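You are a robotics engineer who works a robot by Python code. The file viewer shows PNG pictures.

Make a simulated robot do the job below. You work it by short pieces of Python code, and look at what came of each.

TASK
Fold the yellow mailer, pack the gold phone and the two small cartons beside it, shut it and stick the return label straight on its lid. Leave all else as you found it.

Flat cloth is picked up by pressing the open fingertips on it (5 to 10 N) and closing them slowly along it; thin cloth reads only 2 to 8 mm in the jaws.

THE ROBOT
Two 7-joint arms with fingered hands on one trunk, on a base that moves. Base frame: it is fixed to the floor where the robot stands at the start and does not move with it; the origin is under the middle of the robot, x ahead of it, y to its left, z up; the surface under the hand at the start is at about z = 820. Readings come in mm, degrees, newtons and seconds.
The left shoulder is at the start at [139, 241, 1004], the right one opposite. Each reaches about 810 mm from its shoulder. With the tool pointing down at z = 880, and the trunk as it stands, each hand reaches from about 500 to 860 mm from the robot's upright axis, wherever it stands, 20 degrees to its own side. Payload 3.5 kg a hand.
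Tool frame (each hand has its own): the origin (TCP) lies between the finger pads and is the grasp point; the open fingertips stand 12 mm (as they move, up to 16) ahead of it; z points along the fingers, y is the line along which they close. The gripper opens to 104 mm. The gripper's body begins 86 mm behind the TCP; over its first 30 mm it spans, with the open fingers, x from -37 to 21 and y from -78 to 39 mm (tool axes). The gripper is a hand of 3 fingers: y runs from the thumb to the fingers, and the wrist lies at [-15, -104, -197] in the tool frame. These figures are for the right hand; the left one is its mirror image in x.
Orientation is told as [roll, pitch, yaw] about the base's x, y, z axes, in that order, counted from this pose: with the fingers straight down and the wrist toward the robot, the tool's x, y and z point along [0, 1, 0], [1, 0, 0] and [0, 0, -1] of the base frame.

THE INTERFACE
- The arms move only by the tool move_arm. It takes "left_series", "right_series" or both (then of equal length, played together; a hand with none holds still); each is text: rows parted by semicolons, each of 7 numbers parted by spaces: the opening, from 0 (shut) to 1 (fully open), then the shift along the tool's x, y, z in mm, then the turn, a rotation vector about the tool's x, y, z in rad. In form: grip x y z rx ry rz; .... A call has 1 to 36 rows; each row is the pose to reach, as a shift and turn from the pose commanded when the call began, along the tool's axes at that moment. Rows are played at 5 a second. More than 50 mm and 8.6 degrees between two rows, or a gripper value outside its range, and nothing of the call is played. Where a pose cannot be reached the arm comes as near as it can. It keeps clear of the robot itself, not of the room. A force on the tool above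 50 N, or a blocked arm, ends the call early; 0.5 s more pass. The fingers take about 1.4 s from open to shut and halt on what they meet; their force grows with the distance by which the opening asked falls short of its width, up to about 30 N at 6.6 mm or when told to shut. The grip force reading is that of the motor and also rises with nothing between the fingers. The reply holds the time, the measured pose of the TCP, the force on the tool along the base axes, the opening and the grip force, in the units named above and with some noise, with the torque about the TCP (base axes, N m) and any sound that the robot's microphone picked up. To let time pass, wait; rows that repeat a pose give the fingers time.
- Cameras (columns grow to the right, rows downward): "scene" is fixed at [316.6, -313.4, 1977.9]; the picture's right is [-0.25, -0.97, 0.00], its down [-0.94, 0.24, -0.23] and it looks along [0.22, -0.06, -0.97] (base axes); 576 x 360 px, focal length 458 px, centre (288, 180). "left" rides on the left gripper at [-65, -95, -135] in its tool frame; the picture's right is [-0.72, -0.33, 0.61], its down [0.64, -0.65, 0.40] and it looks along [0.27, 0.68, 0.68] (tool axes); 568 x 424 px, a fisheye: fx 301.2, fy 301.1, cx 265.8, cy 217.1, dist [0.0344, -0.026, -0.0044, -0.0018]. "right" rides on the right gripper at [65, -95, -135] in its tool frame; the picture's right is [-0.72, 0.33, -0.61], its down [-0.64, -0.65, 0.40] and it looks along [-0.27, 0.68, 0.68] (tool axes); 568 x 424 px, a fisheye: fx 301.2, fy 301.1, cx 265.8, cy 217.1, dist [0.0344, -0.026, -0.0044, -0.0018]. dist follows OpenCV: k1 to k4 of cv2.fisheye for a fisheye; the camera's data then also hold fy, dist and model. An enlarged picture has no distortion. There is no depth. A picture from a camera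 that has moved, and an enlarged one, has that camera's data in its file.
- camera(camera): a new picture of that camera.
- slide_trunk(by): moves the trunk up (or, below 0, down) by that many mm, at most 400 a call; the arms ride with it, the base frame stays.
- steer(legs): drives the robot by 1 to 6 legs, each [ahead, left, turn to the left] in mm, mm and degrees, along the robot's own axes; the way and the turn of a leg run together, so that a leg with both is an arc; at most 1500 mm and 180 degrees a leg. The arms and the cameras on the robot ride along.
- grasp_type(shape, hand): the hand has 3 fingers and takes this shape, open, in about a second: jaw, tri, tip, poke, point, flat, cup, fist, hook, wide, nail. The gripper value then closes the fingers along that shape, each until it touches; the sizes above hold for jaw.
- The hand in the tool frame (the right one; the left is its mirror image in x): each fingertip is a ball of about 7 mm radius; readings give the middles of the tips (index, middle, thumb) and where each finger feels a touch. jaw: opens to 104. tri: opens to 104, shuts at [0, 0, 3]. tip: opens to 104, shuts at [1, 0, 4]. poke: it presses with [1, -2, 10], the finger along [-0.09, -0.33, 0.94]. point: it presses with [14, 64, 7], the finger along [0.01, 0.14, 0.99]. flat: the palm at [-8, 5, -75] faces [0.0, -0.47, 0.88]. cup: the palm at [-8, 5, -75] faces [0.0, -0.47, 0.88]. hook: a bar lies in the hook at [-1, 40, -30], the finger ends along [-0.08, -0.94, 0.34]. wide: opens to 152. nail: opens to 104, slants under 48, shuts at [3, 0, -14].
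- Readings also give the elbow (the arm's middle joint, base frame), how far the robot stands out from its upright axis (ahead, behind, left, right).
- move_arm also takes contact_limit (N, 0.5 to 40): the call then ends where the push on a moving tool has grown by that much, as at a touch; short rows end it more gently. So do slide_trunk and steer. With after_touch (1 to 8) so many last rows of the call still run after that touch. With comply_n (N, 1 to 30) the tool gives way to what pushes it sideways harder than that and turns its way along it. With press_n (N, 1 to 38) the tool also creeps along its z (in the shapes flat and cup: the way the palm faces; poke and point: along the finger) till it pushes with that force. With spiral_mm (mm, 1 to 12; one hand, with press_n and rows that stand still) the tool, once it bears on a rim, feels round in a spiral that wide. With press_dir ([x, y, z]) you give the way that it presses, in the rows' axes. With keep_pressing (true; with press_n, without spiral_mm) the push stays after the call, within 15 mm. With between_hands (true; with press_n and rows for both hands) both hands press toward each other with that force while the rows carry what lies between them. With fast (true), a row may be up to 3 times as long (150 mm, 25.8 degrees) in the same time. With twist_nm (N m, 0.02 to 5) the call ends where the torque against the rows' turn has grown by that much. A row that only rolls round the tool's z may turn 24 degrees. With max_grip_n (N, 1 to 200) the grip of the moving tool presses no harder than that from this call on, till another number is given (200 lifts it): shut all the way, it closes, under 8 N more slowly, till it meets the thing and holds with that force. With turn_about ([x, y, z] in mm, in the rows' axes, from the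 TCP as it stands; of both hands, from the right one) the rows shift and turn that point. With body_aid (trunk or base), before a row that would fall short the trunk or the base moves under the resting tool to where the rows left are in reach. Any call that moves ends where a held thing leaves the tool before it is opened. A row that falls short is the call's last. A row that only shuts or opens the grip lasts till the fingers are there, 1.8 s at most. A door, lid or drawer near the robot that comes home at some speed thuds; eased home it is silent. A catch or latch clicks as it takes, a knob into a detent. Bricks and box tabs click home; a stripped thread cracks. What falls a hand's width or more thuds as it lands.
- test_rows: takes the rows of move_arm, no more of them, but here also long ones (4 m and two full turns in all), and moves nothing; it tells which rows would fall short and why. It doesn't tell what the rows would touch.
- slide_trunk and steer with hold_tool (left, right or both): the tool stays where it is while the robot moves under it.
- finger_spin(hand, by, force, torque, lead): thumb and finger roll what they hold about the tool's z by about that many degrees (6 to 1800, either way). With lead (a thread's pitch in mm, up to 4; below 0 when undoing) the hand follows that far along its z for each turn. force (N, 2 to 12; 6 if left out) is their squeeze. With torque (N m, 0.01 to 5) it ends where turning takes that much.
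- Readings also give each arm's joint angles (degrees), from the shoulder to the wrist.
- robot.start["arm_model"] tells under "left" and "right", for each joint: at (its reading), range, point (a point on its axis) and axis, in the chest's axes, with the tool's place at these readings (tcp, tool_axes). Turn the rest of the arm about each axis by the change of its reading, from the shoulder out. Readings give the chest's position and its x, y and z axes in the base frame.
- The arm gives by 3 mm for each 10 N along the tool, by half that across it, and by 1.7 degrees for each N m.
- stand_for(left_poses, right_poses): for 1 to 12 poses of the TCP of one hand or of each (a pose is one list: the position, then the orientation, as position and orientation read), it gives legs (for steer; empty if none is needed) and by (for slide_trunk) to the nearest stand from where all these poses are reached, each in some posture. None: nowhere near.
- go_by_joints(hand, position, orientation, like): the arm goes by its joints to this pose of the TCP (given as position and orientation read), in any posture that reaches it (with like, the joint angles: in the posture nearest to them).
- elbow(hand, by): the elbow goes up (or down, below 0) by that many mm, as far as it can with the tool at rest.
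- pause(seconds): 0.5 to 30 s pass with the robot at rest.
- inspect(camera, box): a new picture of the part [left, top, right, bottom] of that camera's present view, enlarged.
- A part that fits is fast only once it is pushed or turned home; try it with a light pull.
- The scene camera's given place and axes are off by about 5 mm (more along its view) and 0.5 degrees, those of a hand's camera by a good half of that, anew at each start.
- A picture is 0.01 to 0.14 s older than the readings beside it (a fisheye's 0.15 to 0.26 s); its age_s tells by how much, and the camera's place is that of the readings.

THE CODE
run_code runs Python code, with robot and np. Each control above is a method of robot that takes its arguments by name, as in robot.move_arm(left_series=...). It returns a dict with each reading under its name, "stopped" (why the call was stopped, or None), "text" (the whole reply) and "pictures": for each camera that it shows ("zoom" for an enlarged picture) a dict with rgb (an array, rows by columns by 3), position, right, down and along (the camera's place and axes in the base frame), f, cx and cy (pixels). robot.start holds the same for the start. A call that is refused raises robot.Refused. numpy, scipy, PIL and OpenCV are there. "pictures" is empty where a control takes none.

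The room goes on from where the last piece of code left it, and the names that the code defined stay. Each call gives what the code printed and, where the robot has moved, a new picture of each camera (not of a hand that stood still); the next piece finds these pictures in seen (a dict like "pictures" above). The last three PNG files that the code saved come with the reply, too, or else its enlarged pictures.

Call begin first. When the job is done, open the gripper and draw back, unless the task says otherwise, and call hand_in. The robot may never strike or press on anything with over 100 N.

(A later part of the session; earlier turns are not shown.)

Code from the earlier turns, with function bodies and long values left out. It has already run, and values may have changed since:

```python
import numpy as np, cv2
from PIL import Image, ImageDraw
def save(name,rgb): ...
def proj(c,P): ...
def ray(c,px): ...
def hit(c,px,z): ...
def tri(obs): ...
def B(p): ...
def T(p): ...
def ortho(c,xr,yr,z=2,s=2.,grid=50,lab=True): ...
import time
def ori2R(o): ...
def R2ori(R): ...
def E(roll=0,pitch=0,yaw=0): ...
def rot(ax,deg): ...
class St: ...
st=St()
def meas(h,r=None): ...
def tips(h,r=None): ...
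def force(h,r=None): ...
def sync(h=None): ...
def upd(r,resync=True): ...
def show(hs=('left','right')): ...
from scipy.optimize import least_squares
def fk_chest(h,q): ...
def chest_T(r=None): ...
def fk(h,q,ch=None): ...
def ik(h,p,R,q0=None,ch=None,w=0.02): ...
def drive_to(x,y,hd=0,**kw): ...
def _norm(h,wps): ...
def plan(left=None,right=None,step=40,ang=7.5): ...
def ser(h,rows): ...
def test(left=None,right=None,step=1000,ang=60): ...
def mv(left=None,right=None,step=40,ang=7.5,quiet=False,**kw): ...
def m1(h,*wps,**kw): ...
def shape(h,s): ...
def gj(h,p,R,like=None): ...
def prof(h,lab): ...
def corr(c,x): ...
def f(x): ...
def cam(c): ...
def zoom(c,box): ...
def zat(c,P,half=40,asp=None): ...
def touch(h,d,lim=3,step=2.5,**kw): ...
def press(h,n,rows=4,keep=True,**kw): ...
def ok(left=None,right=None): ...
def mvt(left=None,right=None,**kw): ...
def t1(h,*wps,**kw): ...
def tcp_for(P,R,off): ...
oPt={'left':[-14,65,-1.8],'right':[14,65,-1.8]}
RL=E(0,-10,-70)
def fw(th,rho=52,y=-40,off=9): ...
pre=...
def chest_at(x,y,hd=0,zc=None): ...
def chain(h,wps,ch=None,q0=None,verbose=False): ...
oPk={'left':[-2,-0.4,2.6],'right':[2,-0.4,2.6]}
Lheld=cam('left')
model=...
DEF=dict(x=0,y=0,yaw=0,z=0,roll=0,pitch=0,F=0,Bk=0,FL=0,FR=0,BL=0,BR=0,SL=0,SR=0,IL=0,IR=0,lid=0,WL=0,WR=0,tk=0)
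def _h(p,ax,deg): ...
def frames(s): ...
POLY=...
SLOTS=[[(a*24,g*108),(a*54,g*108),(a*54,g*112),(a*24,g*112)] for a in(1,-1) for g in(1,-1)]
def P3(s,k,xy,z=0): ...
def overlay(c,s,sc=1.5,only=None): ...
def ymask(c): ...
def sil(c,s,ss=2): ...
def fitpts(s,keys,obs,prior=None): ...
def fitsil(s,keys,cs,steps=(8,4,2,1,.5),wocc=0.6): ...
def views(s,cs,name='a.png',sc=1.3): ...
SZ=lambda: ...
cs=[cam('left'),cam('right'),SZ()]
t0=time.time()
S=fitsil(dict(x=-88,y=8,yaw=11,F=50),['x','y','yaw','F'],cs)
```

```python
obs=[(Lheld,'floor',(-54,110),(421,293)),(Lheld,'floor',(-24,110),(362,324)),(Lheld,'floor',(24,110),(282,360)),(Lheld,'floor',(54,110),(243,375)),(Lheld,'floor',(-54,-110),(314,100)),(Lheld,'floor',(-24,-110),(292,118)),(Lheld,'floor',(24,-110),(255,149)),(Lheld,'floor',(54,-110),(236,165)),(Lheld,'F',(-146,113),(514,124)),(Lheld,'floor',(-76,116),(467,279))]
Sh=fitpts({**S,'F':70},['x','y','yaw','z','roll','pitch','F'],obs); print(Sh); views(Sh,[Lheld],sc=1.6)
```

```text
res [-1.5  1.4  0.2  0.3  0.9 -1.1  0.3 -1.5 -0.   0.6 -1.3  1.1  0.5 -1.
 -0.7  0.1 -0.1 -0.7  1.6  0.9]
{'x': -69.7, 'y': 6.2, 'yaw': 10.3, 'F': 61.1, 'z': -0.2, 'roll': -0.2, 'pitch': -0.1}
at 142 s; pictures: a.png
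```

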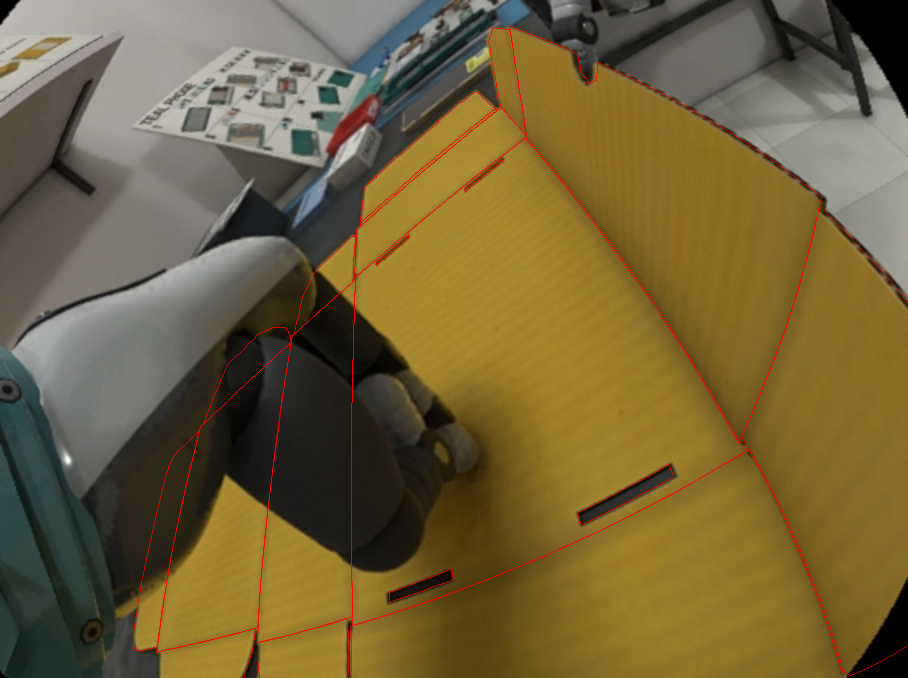

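```python
RL=E(0,-5,-15); RR=E(0,0,20)
pl=P3(S,'floor',(-86,235)); pr=P3(S,'floor',(86,-228)); print(pl,pr)
fL=lambda x,y,z: (tcp_for([x,y,z],RL,oPk['left']),RL)
fR=lambda x,y,z: (tcp_for([x,y,z],RR,oPt['right']),RR)
mvt(left=[fL(pl[0],pl[1],60),fL(pl[0],pl[1],18)],right=[fR(pr[0],pr[1],60),fR(pr[0],pr[1],18)])
print(tips('left')[0],tips('right')[0])
mvt(left=[fL(pl[0],pl[1],9.8),fL(-136,237,9.3)],right=[fR(pr[0],pr[1],7.8),fR(17,-225,7.5)],step=4)
print(tips('left')[0],tips('right')[0])
mv(left=[st.cmd['left'][0]+[-4,0,30],([-90,220,170],E(0,0,-30))],right=[st.cmd['right'][0]+[4,0,30],([-110,-200,170],E(0,0,25))],quiet=True)
def look(s,keys,cams=('left','right','scene'),sc=1.1,**kw):
    global cs
    cs=[SZ() if c=='scene' else cam(c) for c in cams]
    s=fitsil(s,keys,cs,**kw); print(s); views(s,cs,sc=sc); return s
S=look({**S,'x':-60,'yaw':0},['x','y','yaw','F'])
```

```text
[-198.26100742  218.6699909     1.5       ] [  55.97334797 -204.78944345    1.5       ]
left p [-197.9  220.1   15.3] ori [  0.3  -4.8 -14.9] F [ 0.2 -0.7 -0.4] open 0.0 gf 0.2 poke q [ 68  63 -86 125  26 -55  64] elb [-458.  497.  271.]
right p [  -0.4 -240.9   16.5] ori [ 0.1  0.  19.9] F [-0.4 -0.3  0.3] open 96.0 gf 0.1 point q [  93   36 -108   65   84  -32   17] elb [-334. -393.  314.]
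[-197.95143992  218.31134422   12.01059474] [  55.1523347  -207.82096805   16.42129316]
left p [-136.9  239.5    9.7] ori [  0.3  -5.  -14.8] F [-1.8  0.2  6.1] open 0.0 gf 0.2 poke q [ 72  59 -87 110  36 -47  55] elb [-430.  482.  271.]
right p [ -39.3 -260.4    6.4] ori [ 0.1 -0.1 20. ] F [0.3 0.7 0.9] open 0.2 gf 0.1 point q [  95   44 -112   78   75  -30   27] elb [-353. -429.  323.]
  >> None ['left_touch: [[-5.1, 3.8, 9.8], -, -]', 'right_touch: [[14.4, 60.0, 4.8], -, -]']
[-136.98801588  237.67758679    6.41192926] [  16.15086192 -227.19015904    6.43212163]
{'x': -62.0, 'y': 9.0, 'yaw': 0.2, 'F': 34.0}
at 150 s; pictures: scene, right, left, a.png
```

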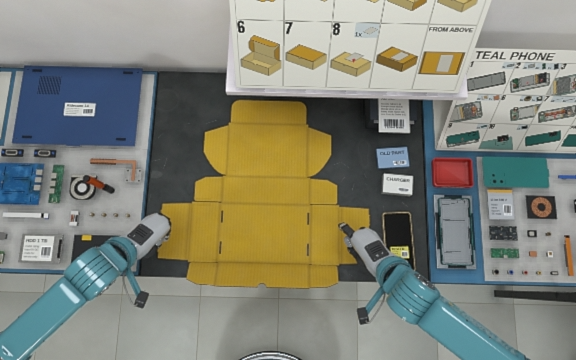

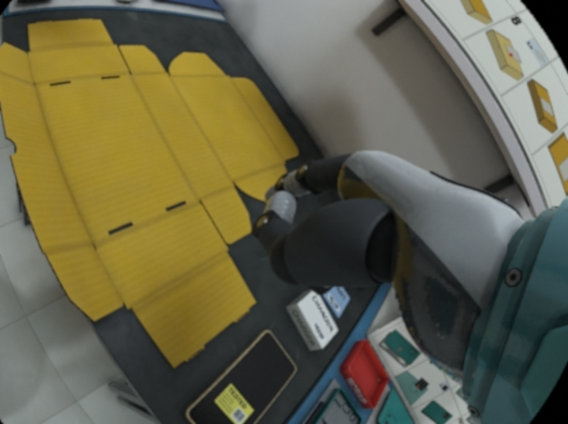

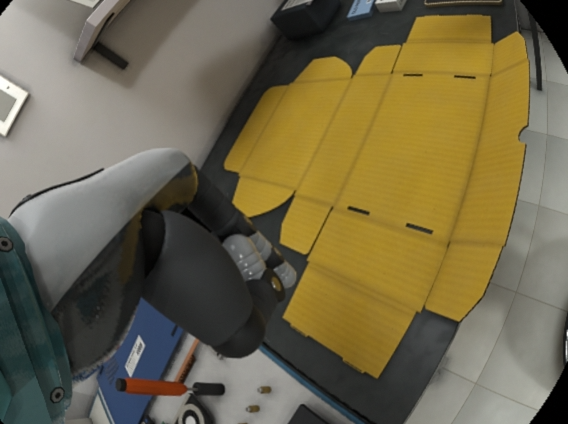

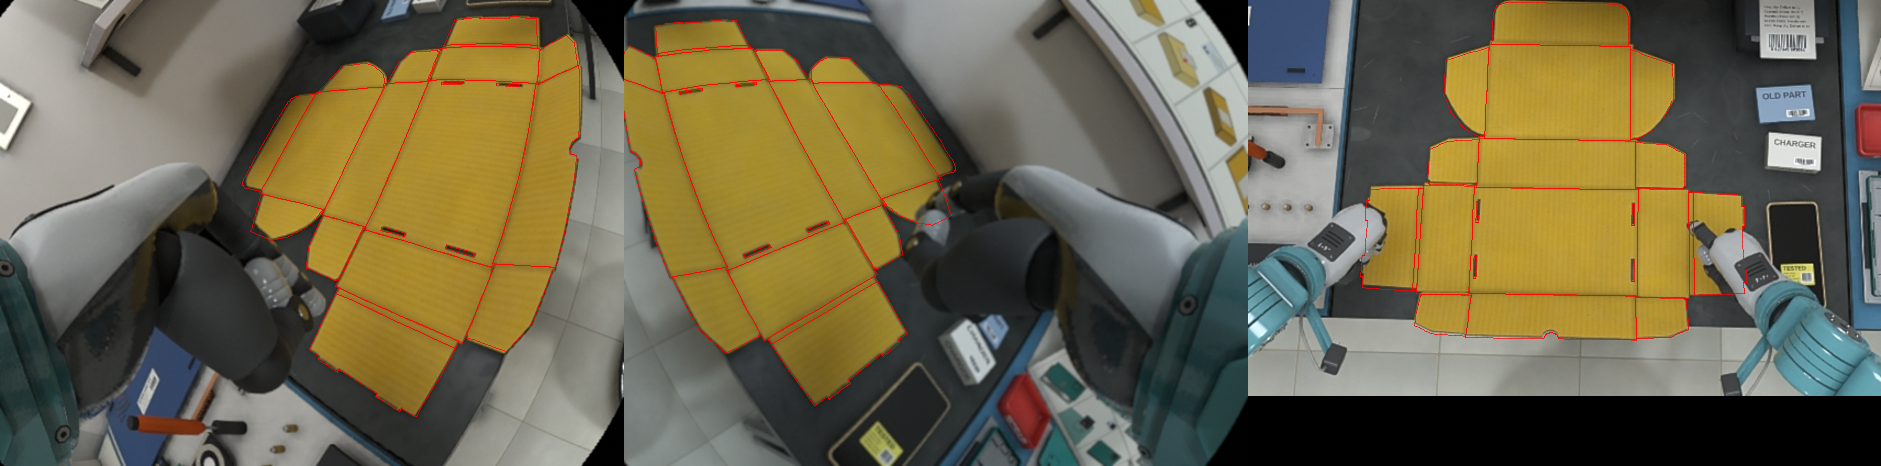

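```python
def axes(z,y):
    z=np.array(z,float); z/=np.linalg.norm(z); y=np.array(y,float); y-=z*(y@z); y/=np.linalg.norm(y); return np.c_[np.cross(y,z),y,z]
def side(h,roll=0,yaw=0,tilt=0):
    # handshake pose: z toward the other side, y forward; roll>0 = palm up; yaw>0 = z turned forward; tilt>0 = z turned down
    g=1 if h=='left' else -1
    R=axes([0,-g,0],[np.cos(np.radians(roll)),0,-np.sin(np.radians(roll))])
    return rot('z',g*yaw)@rot('x',g*tilt)@R
oF={'left':[2.5,58,3],'right':[-2.5,58,3]}
xb=S['x']+74.5
def bw(th,rho=145,y=128,off=12):
    t=np.radians(th); P=np.array([xb,S['y']+y,1.5])+rho*np.array([np.cos(t),0,np.sin(t)])+off*np.array([np.sin(t),0,-np.cos(t)])
    R=side('left',np.interp(th,[15,60,120],[50,30,-5]),np.interp(th,[15,60,120],[15,8,0]),8)
    return (tcp_for(P,R,oF['left']),R,1.)
RS=E(0,0,70); RP=E(0,-20,35)
def ss(phi,y=-22):
    t=np.radians(phi); return (tcp_for([S['x']-74.5-70*np.cos(t),S['y']+y,1.5+70*np.sin(t)+9],RS,oPt['right']),RS)
pin=(tcp_for([S['x']-10,S['y']+45,11],RP,oPk['right']),RP)
for x in (-540,-580,-620):
  for zc in (270,348):
    ch=chest_at(x,0,0,zc); print(x,zc,chain('left',[bw(t) for t in (15,40,80,120)],ch)[:2],chain('right',[ss(34),ss(8),pin],ch)[:2])
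```

```text
-540 270 (np.float64(0.0), 9) (np.float64(22.0), 0)
-540 348 (np.float64(0.0), 24) (np.float64(0.0), 6)
-580 270 (np.float64(0.0), 17) (np.float64(0.0), 3)
-580 348 (np.float64(0.0), 32) (np.float64(0.0), 14)
-620 270 (np.float64(0.0), 25) (np.float64(0.0), 11)
-620 348 (np.float64(0.0), 35) (np.float64(0.0), 23)
at 150 s; pictures: none, as the robot has not moved
```

```python
drive_to(-600,0,hold_tool='both')
shape('left','jaw')
p,R,_=bw(18)
mvt(left=[(p+[-60,110,90],R),p+[-20,85,10]],right=[(ss(34)[0]+[0,0,60],RS),ss(34)[0]+[0,0,10]])
m1('right',None,None,quiet=True); print(tips('right')[0], P3(S,'F',(-146,-22)))
for ph in (34,28,22,16,10):
    m1('right',ss(ph),None,step=3,quiet=True); print(ph,tips('right')[0].round(1),force('right').round(1),st.last.get('right_touch'))
S2=look({**S,'pitch':-14,'z':18,'F':24},['x','y','yaw','z','pitch','F','Bk','lid'])
```

```text
robot at [-602.    5.    0.] 0.4 None
left p [100.4 210.   91.3] ori [-78.4  47.9  23.3] F [-0.8 -0.6 -0.2] open 98.0 gf 0.0 jaw q [ 70  37 -67  53 116 -39  68] elb [-297.  404.  242.]
right p [-203.7  -80.4   60.3] ori [ 0.1 -0.1 70.1] F [-0.5 -0.4 -0.8] open 96.0 gf 0.0 point q [ 100   47 -113  125   68  -35   17] elb [-296. -437.  349.]
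[-196.14856058  -17.38003469   61.13316669] [-195.6985771  -13.466832    41.4822926]
34 [-197.   -18.8   49.7] [-0.3 -0.3 -0.9] None
28 [-198.8  -17.3   42.9] [-0.4  0.2  1.2] [[10.8, 66.5, 5.1], None, None]
22 [-202.4  -17.    37.8] [ 0.1 -0.3  1.5] [[10.9, 69.1, 4.9], None, None]
16 [-206.1  -17.    30.6] [-0.3  0.2  1.8] [[11.0, 68.2, 5.1], None, None]
10 [-206.1  -16.4   23.3] [-0.8 -1.4  1.2] [[12.0, 68.3, 5.5], None, None]
{'x': -60.0, 'y': 7.5, 'yaw': -0.1, 'z': -2.0, 'pitch': -2.3, 'F': 21.0, 'lid': -2.0}
at 164 s; pictures: scene, right, left, a.png
```

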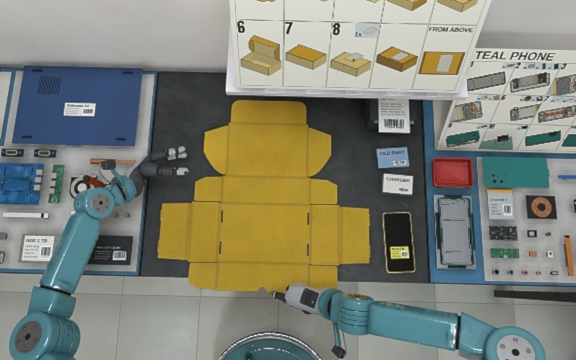

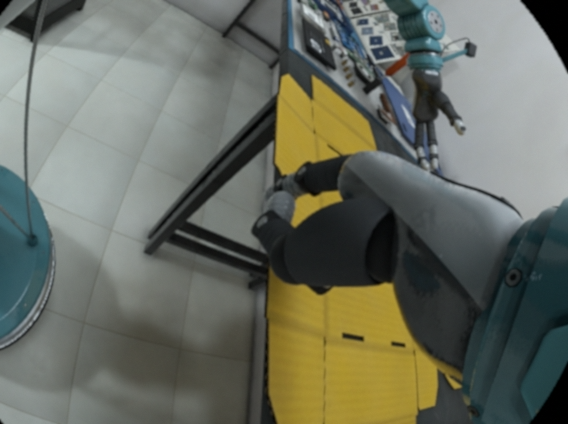

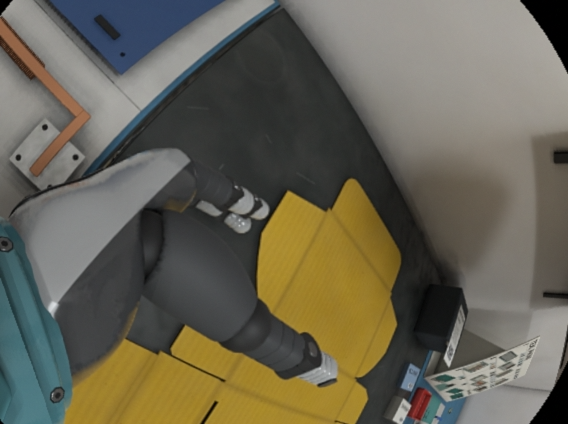

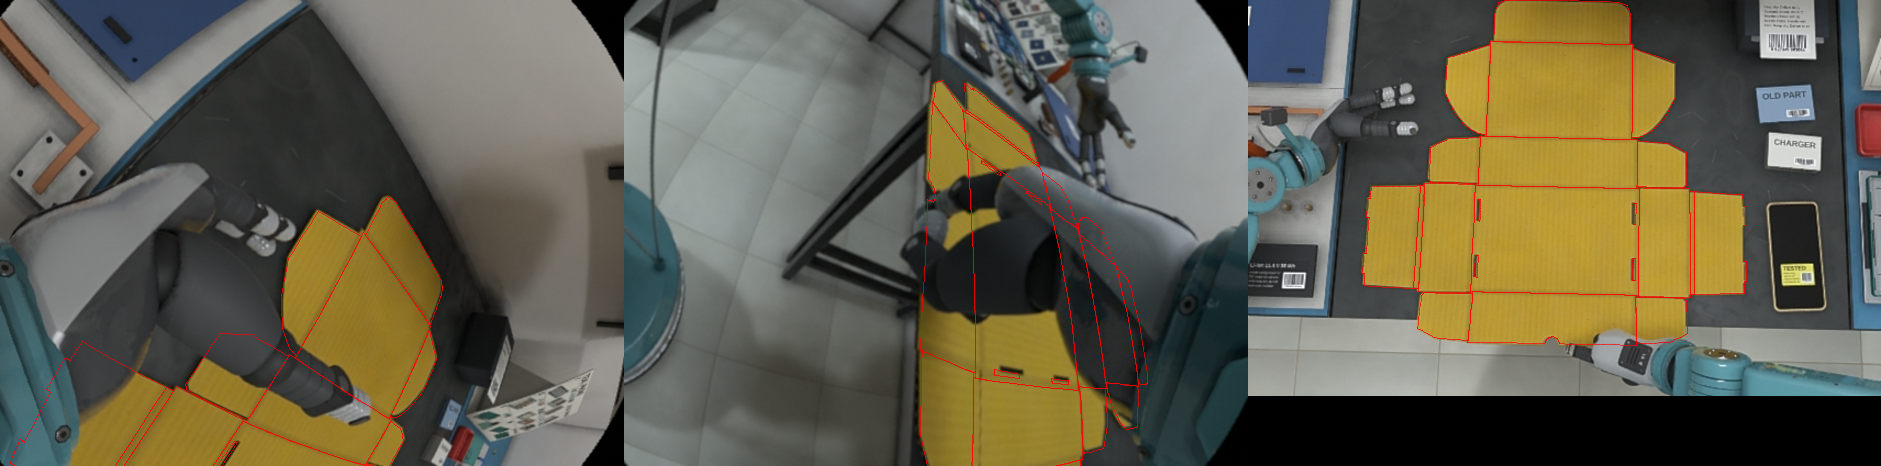

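```python
for ph in (5,0,-3):
    m1('right',ss(ph),None,None,step=3,quiet=True); print(ph,tips('right')[0].round(1),force('right').round(1),st.last.get('right_touch'))
st.last=robot.pause(seconds=2); print(force('right'))
a=zoom('left',[180,160,420,400]); b=zoom('right',[260,60,420,220])
views(None,[a,b],'b.png')
S2=look({**S,'pitch':-5,'z':6,'F':10},['x','y','yaw','z','pitch','F','Bk','lid'],wocc=.3)
```

```text
5 [-208.3  -16.7   17.9] [-0.5 -0.1  1.8] [[12.0, 66.9, 4.8], None, None]
0 [-207.7  -17.6   11.3] [-0.6 -0.2  2. ] [[11.1, 68.1, 5.7], None, None]
-3 [-207.2  -18.6    8.6] [-0.1 -0.3  2.7] [[11.0, 68.0, 4.5], None, None]
[-1.09560081 -0.92176942  2.8       ]
{'x': -58.0, 'y': 8.0, 'yaw': -0.1, 'pitch': -1.8, 'F': 6.0, 'lid': -2.0}
at 173 s; pictures: scene, right, b.png, a.png
```

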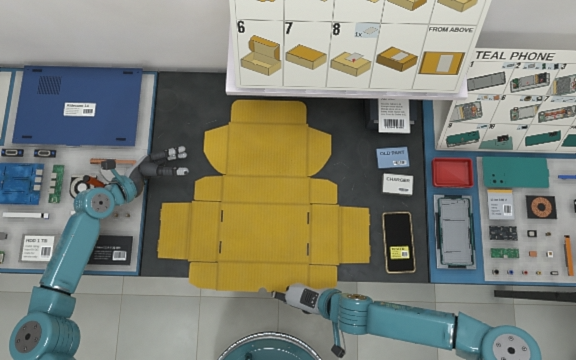

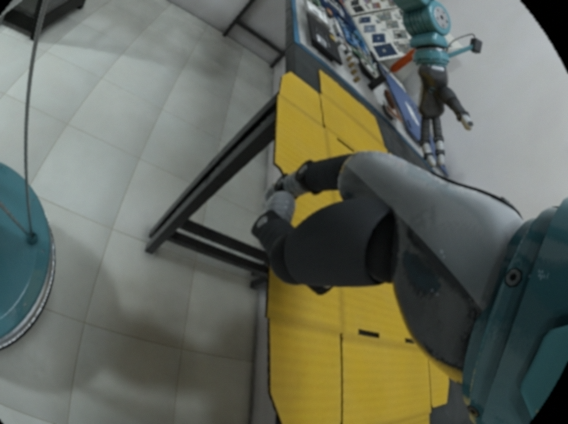

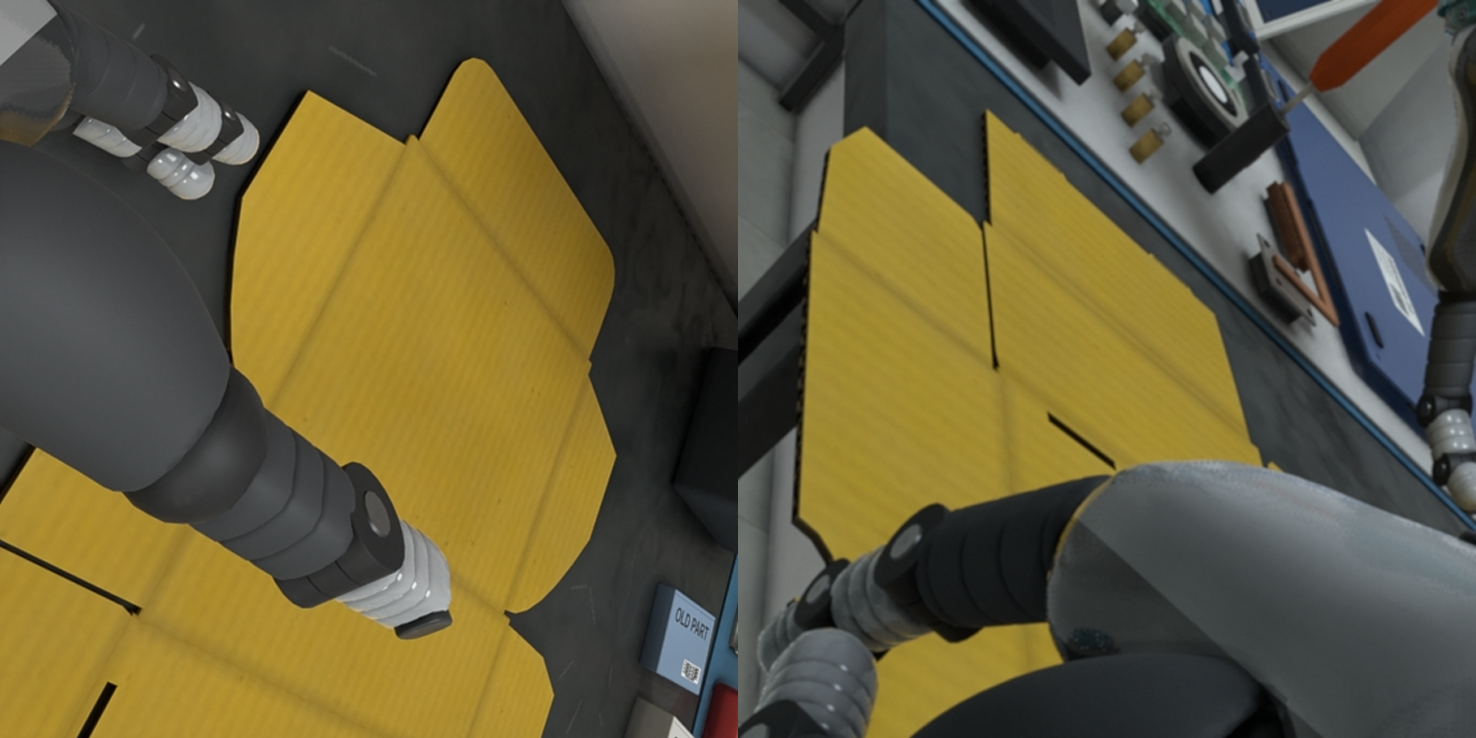

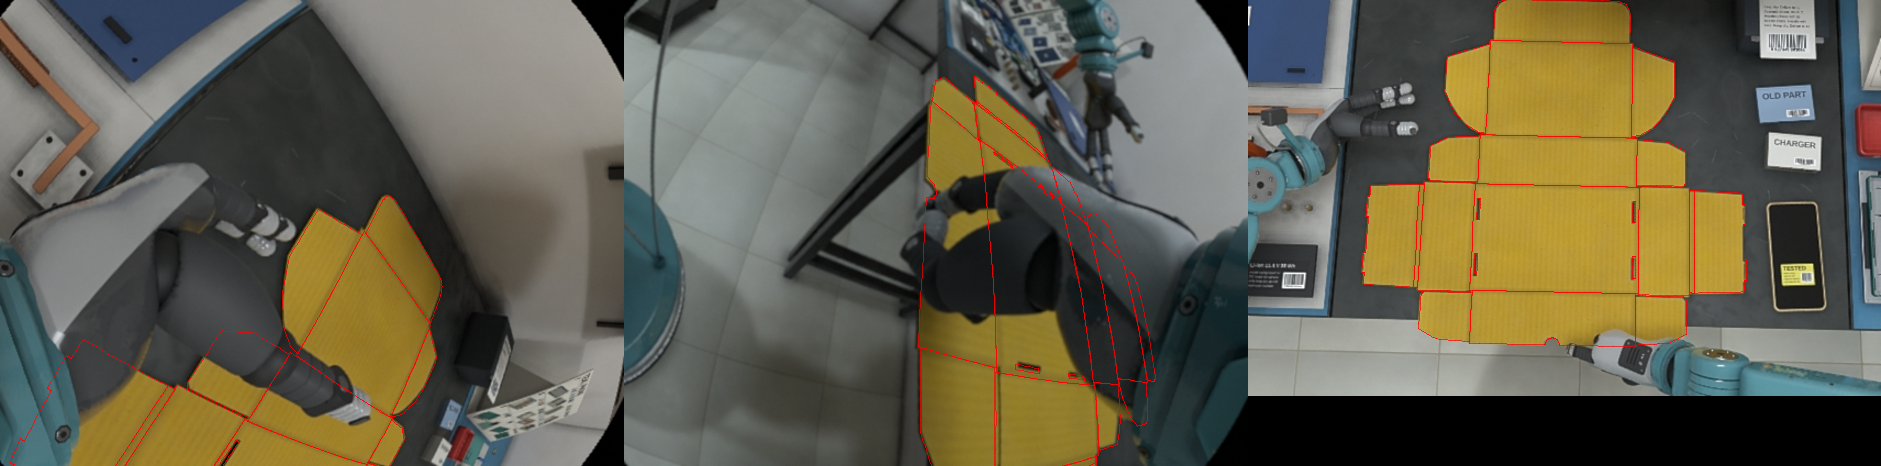

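```python
m1('right',ss(15),ss(40),ss(40)[0]+[0,0,30],step=6,quiet=True)
mvt(left=[st.cmd['left'][0]+[-40,20,70],([-90,220,170],E(0,0,-30))],right=[st.cmd['right'][0]+[20,-40,50],([-110,-200,170],E(0,0,25))],quiet=True)
S=look({**S,'F':25},['x','y','yaw','F'])
```

```text
{'x': -58.5, 'y': 8.5, 'yaw': 0.0, 'F': 8.0}
at 183 s; pictures: scene, right, left, a.png
```

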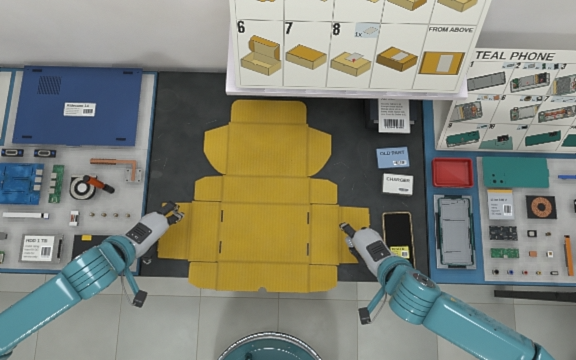

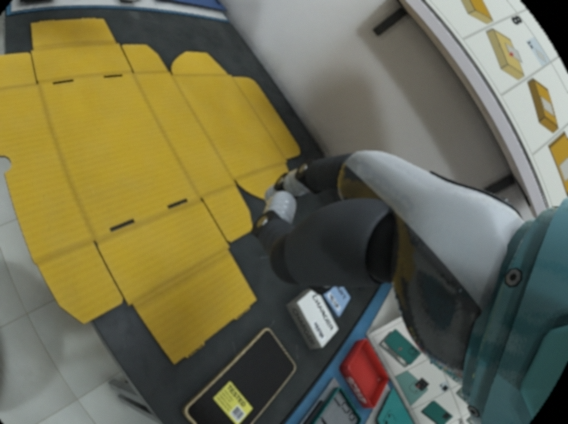

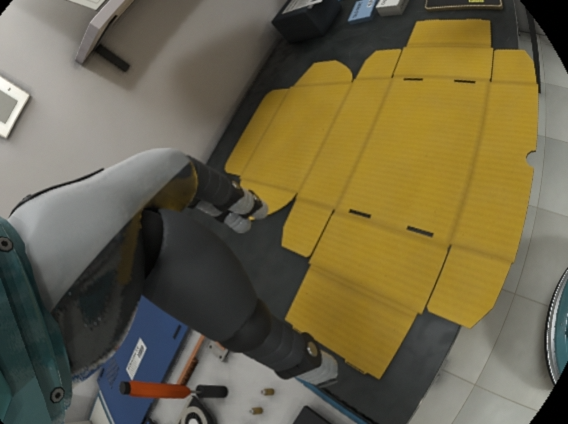

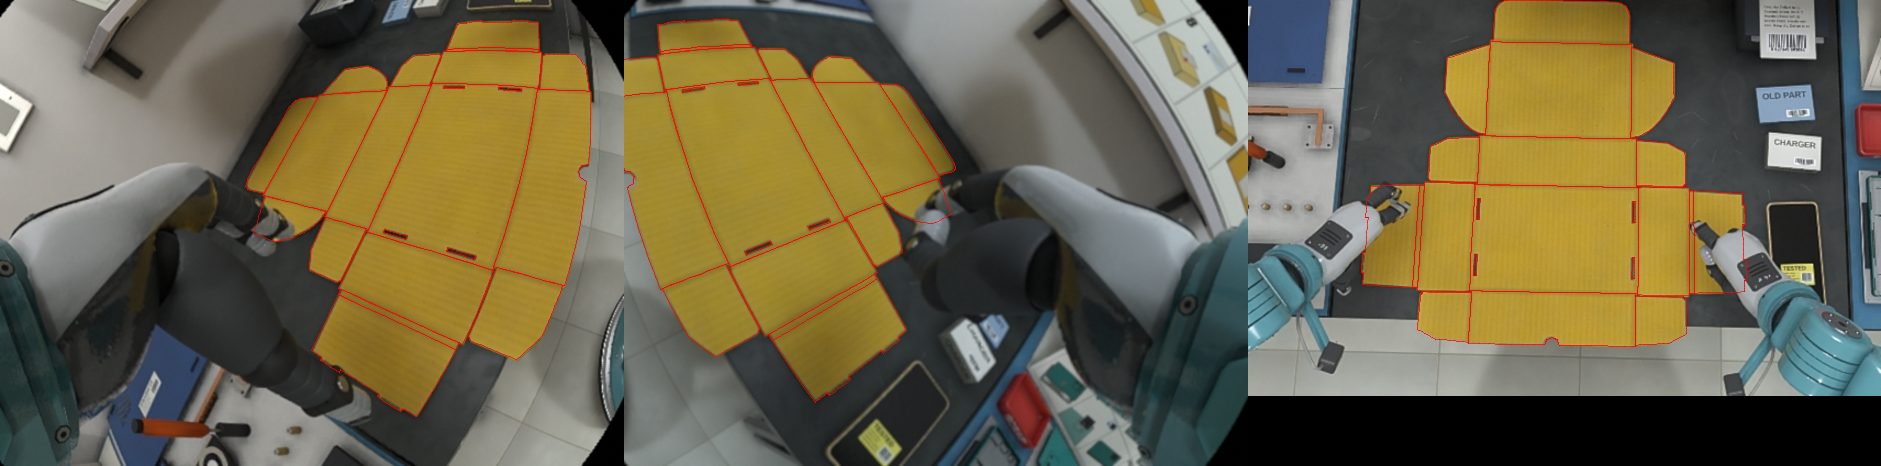

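```python
drive_to(-670,0,hold_tool='both')
shape('left','poke')
RL=E(0,-12,-75)
t1('left',(tcp_for([S['x']+18,S['y']+25,60],RL,oPk['left']),RL),tcp_for([S['x']+18,S['y']+25,17],RL,oPk['left']),quiet=True); press('left',24,rows=10)
def fw(th,rho=56,y=-25,off=9):
    t=np.radians(th); d=np.array([-np.cos(t),0,np.sin(t)]); n=np.array([-np.sin(t),0,-np.cos(t)])
    P=np.array([S['x']-74.5,S['y']+y,1.5])+rho*d+off*n
    R=E(0,np.interp(th,[0,50,135],[-62,-58,-35]),35)
    return (tcp_for(P,R,oPt['right']),R)
R=fw(0)[1]
pre=[(tcp_for([-245,-60,60],R,oPt['right']),R),tcp_for([-235,-40,-18],R,oPt['right']),tcp_for([-192,-17,-18],R,oPt['right'])]
print(ok(right=pre+[fw(t) for t in range(10,141,10)]))
t1('right',*pre)
for th in (10,25,40,55,70,85,100):
    m1('right',fw(th),None,None,step=8,ang=4,quiet=True)
    print(th,tips('right')[0].round(1),force('right').round(1),st.last.get('right_touch'),force('left').round(1))
S2=look({**S,'F':100},['x','y','yaw','F'],cams=('left','scene'),wocc=.3)
```

```text
robot at [-671.   -3.    0.] 0.2 None
left p [-36.5  33.7  12.3] ori [  0.  -13.  -75.1] F [-4.5  2.6 25.3] open 0.0 gf 0.1 poke q [ 73   9 -65  36 106 -56 -70] elb [-317.  261.  236.]
  >> None ['left_touch: [[-5.9, 3.4, 10.1], -, -]']
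True
right p [-211.   -44.   -74.8] ori [ -0.2 -62.2  35.2] F [ 0.1 -0.5 -0.6] open 95.8 gf 0.0 point q [  39   31  -98   80 -100  -60  146] elb [-457. -374.  119.]
  >> None ['left_touch: [[-5.5, 4.8, 11.1], -, -]']
10 [-1.884e+02 -1.850e+01  1.000e-01] [ 0.2  0.6 -0.2] None [-7.4  5.5 25.8]
25 [-189.8  -17.8   12.3] [-0.6 -0.3 -1.4] [[11.9, 66.4, -17.0], None, None] [-7.9  5.5 25.4]
40 [-182.8  -18.3   24.8] [-0.3 -1.3 -3. ] [[9.6, 68.9, -3.4], None, None] [-6.6  5.3 25.7]
55 [-175.4  -17.5   36.6] [-3.3 -0.1 -4.1] [[10.2, 67.2, 6.5], None, None] [-2.8  5.2 25.1]
70 [-161.4  -16.6   46. ] [-3.5  0.2 -3.6] [[10.6, 70.1, 4.8], None, None] [-2.1  4.2 24.1]
85 [-150.3  -16.    58.6] [-2.3  0.8 -1.4] [[10.9, 74.0, 3.2], None, None] [-1.5  2.5 22.9]
100 [-132.6  -15.3   59.5] [-3.4  2.4  1.5] [[10.7, 70.8, 3.8], None, None] [-1.   2.9 23. ]
{'x': -56.0, 'y': 5.5, 'yaw': 0.3, 'F': 94.0}
at 206 s; pictures: scene, right, left, a.png
```

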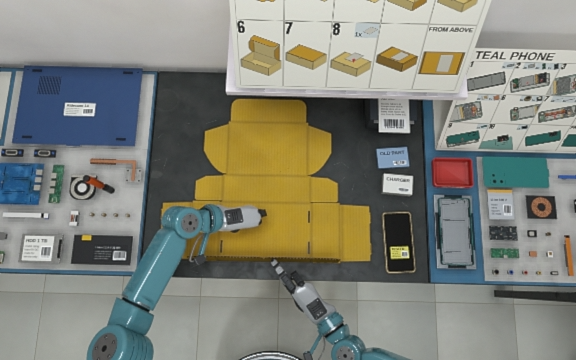

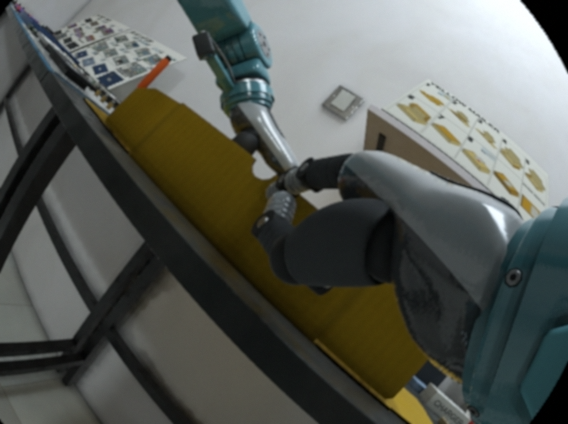

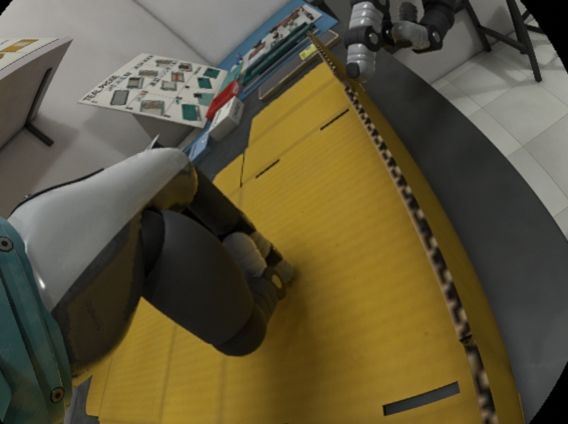

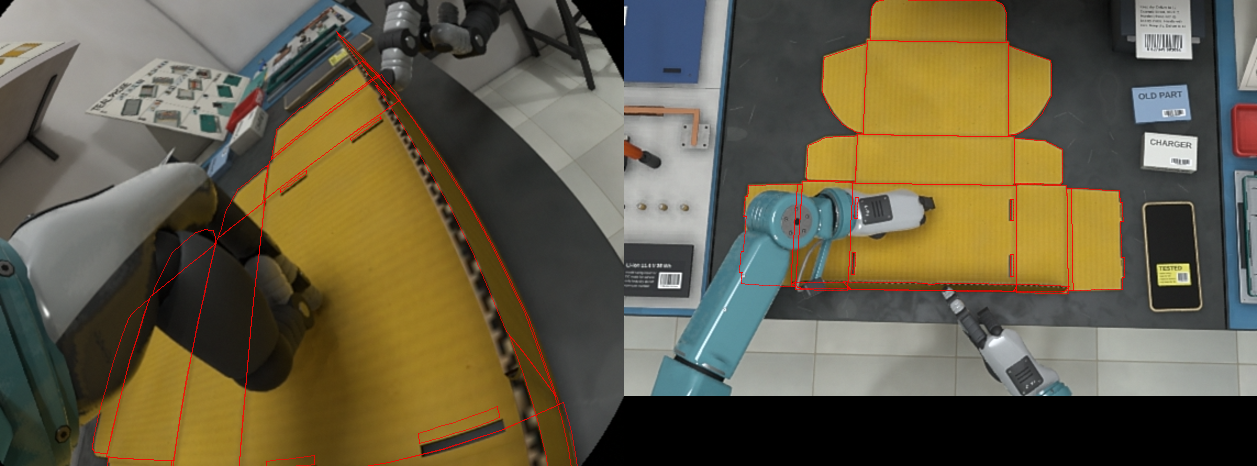

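```python
S['x']=-57
for th in (110,122):
    m1('right',fw(th),None,None,step=8,ang=4,quiet=True)
    print(th,tips('right')[0].round(1),force('right').round(1),st.last.get('right_touch'),force('left').round(1))
Lheld=cam('left')
m1('right',fw(100),fw(75),fw(60,off=20),step=8,ang=4,quiet=True)
Lfree=cam('left'); a=zat('scene',[-130,0,40],40)
views(None,[Lheld,Lfree,a],sc=1.1)
```

```text
110 [-122.4  -16.9   57.9] [-3.6 -0.2  1.7] [[9.7, 68.1, 5.7], None, None] [-0.4  2.7 23.3]
122 [-112.8  -16.9   52.7] [-4.1 -1.2  1.3] [[9.7, 68.3, 5.3], None, None] [ 0.3  2.4 21.9]
at 211 s; pictures: scene, right, a.png
```

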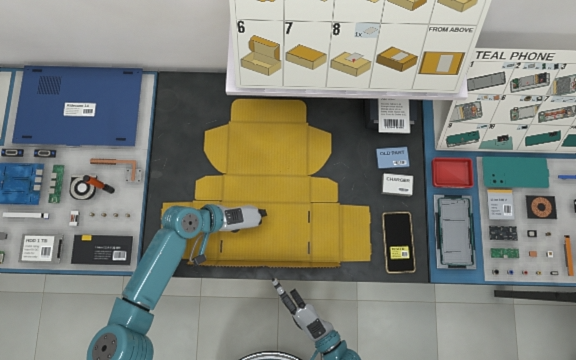

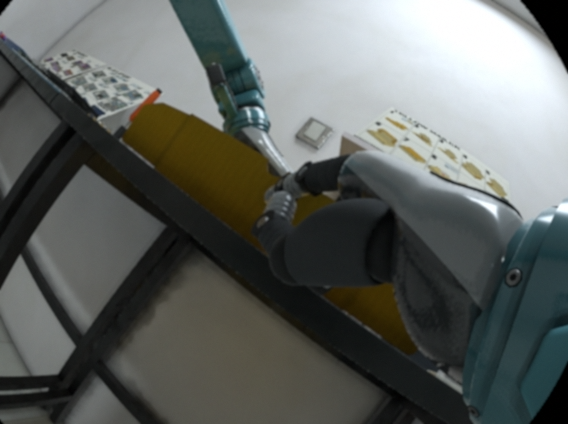

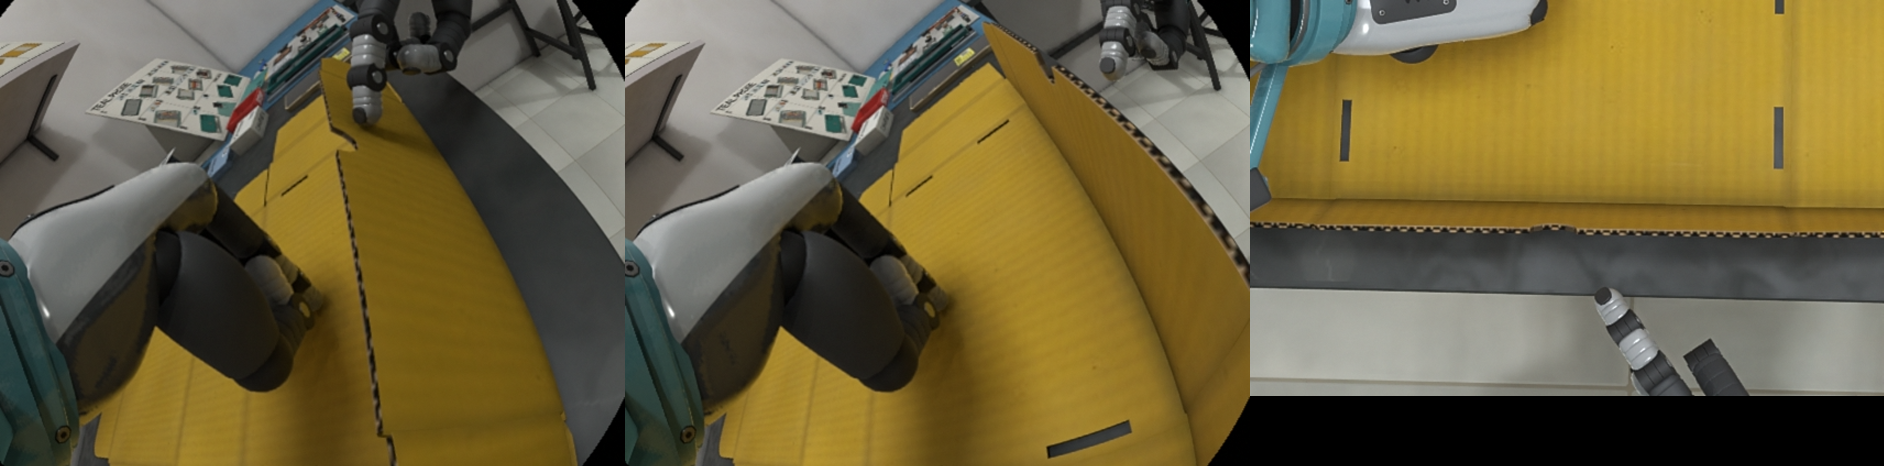

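```python
k=1/1.1; U=lambda x,y,o=0:((x-o)*k,y*k)
fl=[('floor',(-54,110),U(1131,427,625)),('floor',(-24,110),U(1048,452,625)),('floor',(-54,-110),U(1008,121,625)),('floor',(-24,-110),U(978,142,625)),('floor',(24,-110),U(932,177,625)),('floor',(54,-110),U(907,195,625))]
Sf=fitpts({**S,'F':80},['x','y','yaw','F'],[(Lfree,*o) for o in fl]+[(Lfree,'F',(-136,0),U(1053,80,625)),(Lfree,'FR',(-128,-183),U(985,22,625))]); print(Sf)
Sh=fitpts({**Sf,'F':120},['F'],[(Lheld,'F',(-146,113),U(385,435)),(Lheld,'F',(-136,0),U(354,147))]); print(Sh)
views(Sf,[Lfree,a])
```

```text
res [-1.   0.6  0.3  1.2  0.6 -1.1  0.  -0.4  0.3 -2.  -0.4 -0.9 -0.1 -3.3
 -0.3  6.2]
{'x': -57.0, 'y': 11.1, 'yaw': 0.2, 'F': 77.6}
res [-3.7 -3.2  0.6 -3.7]
{'x': -57.0, 'y': 11.1, 'yaw': 0.2, 'F': 117.3}
at 211 s; pictures: a.png
```

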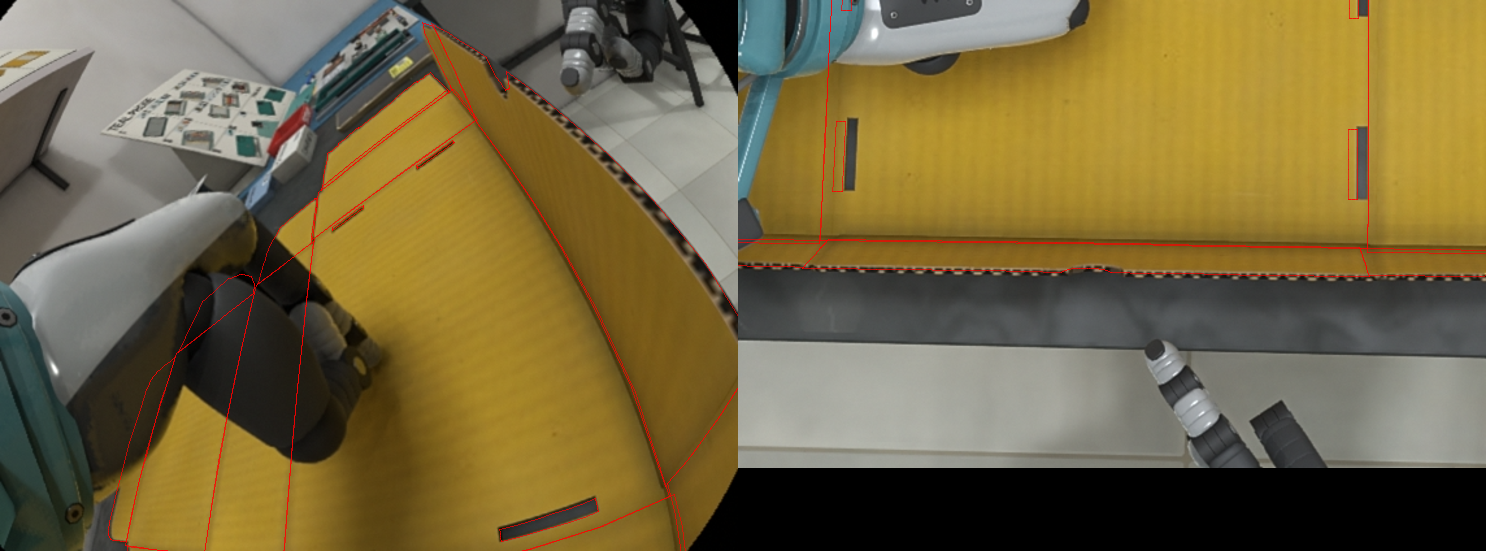

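```python
S.update(x=-56.5,y=7.5,yaw=0.2)
m1('right',fw(80),fw(100),fw(120),fw(130,rho=58),fw(139,rho=58),None,None,None,step=8,ang=4)
Lheld=cam('left')
m1('right',fw(120),fw(100),fw(80,off=20),step=8,ang=4,quiet=True)
Lfree=cam('left'); a=zat('scene',[-130,0,40],40)
views({**S,'F':90},[Lheld,Lfree,a],sc=1.1)
```

```text
right p [-130.9  -58.4    8.5] ori [ -0.1 -35.5  35.3] F [-6.   0.   2.1] open 0.0 gf 0.0 point q [ 64  42 -95 105 -30 -33  98] elb [-393. -420.  217.]
  >> None ['left_touch: [[-4.2, 8.4, 10.5], -, -]', 'right_touch: [[11.3, 68.5, 4.5], -, -]']
at 217 s; pictures: scene, right, a.png
```

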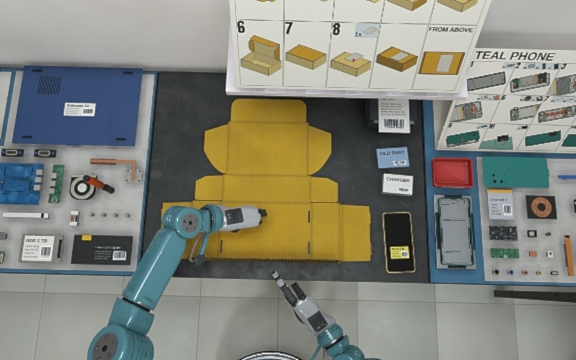

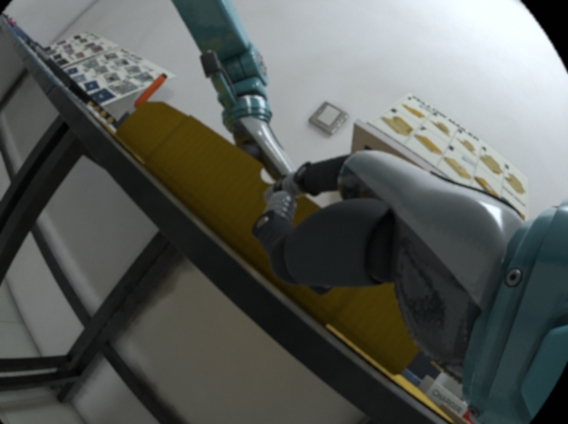

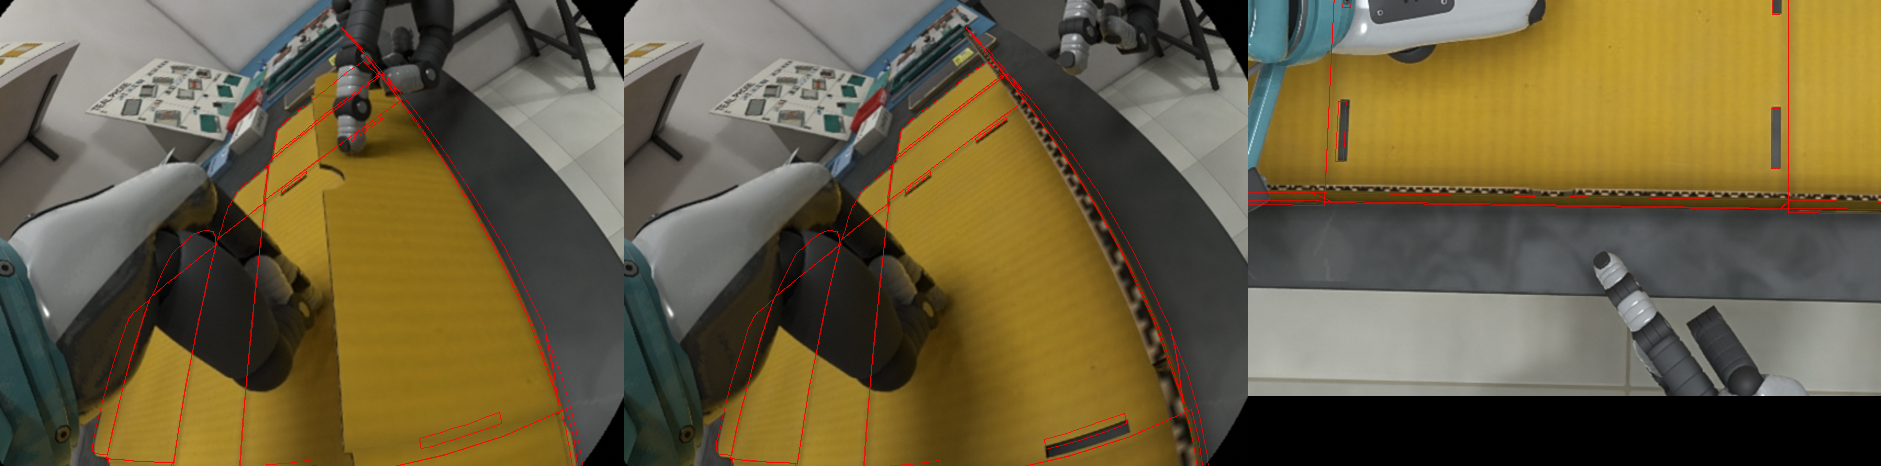

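```python
m1('left',st.cmd['left'][0]+[0,0,40],st.cmd['left'][0]+[-20,120,110],quiet=True)
t1('right',st.cmd['right'][0]+[-10,-30,70],([-140,-150,170],E(0,0,20)),quiet=True)
drive_to(-600,0,hold_tool='both')
shape('left','jaw'); shape('right','jaw')
S=look({**S,'F':93},['x','y','yaw','F'])
xf=S['x']-74.5; G=np.array([xf+2.5,S['y']-26,52.]); piv=np.array([S['x']+357,0,0])
def lift(a): return (piv+rot('y',a)@(G-piv),rot('y',a*0.8)@E(0,2,0))
print(ok(right=[(G+[0,0,60],E(0,2,0)),G,lift(12),lift(24)]))
```

```text
robot at [-602.    2.    0.] 0.2 None
{'x': -56.0, 'y': 8.0, 'yaw': 0.6, 'F': 89.0}
True
at 229 s; pictures: scene, right, left, a.png
```

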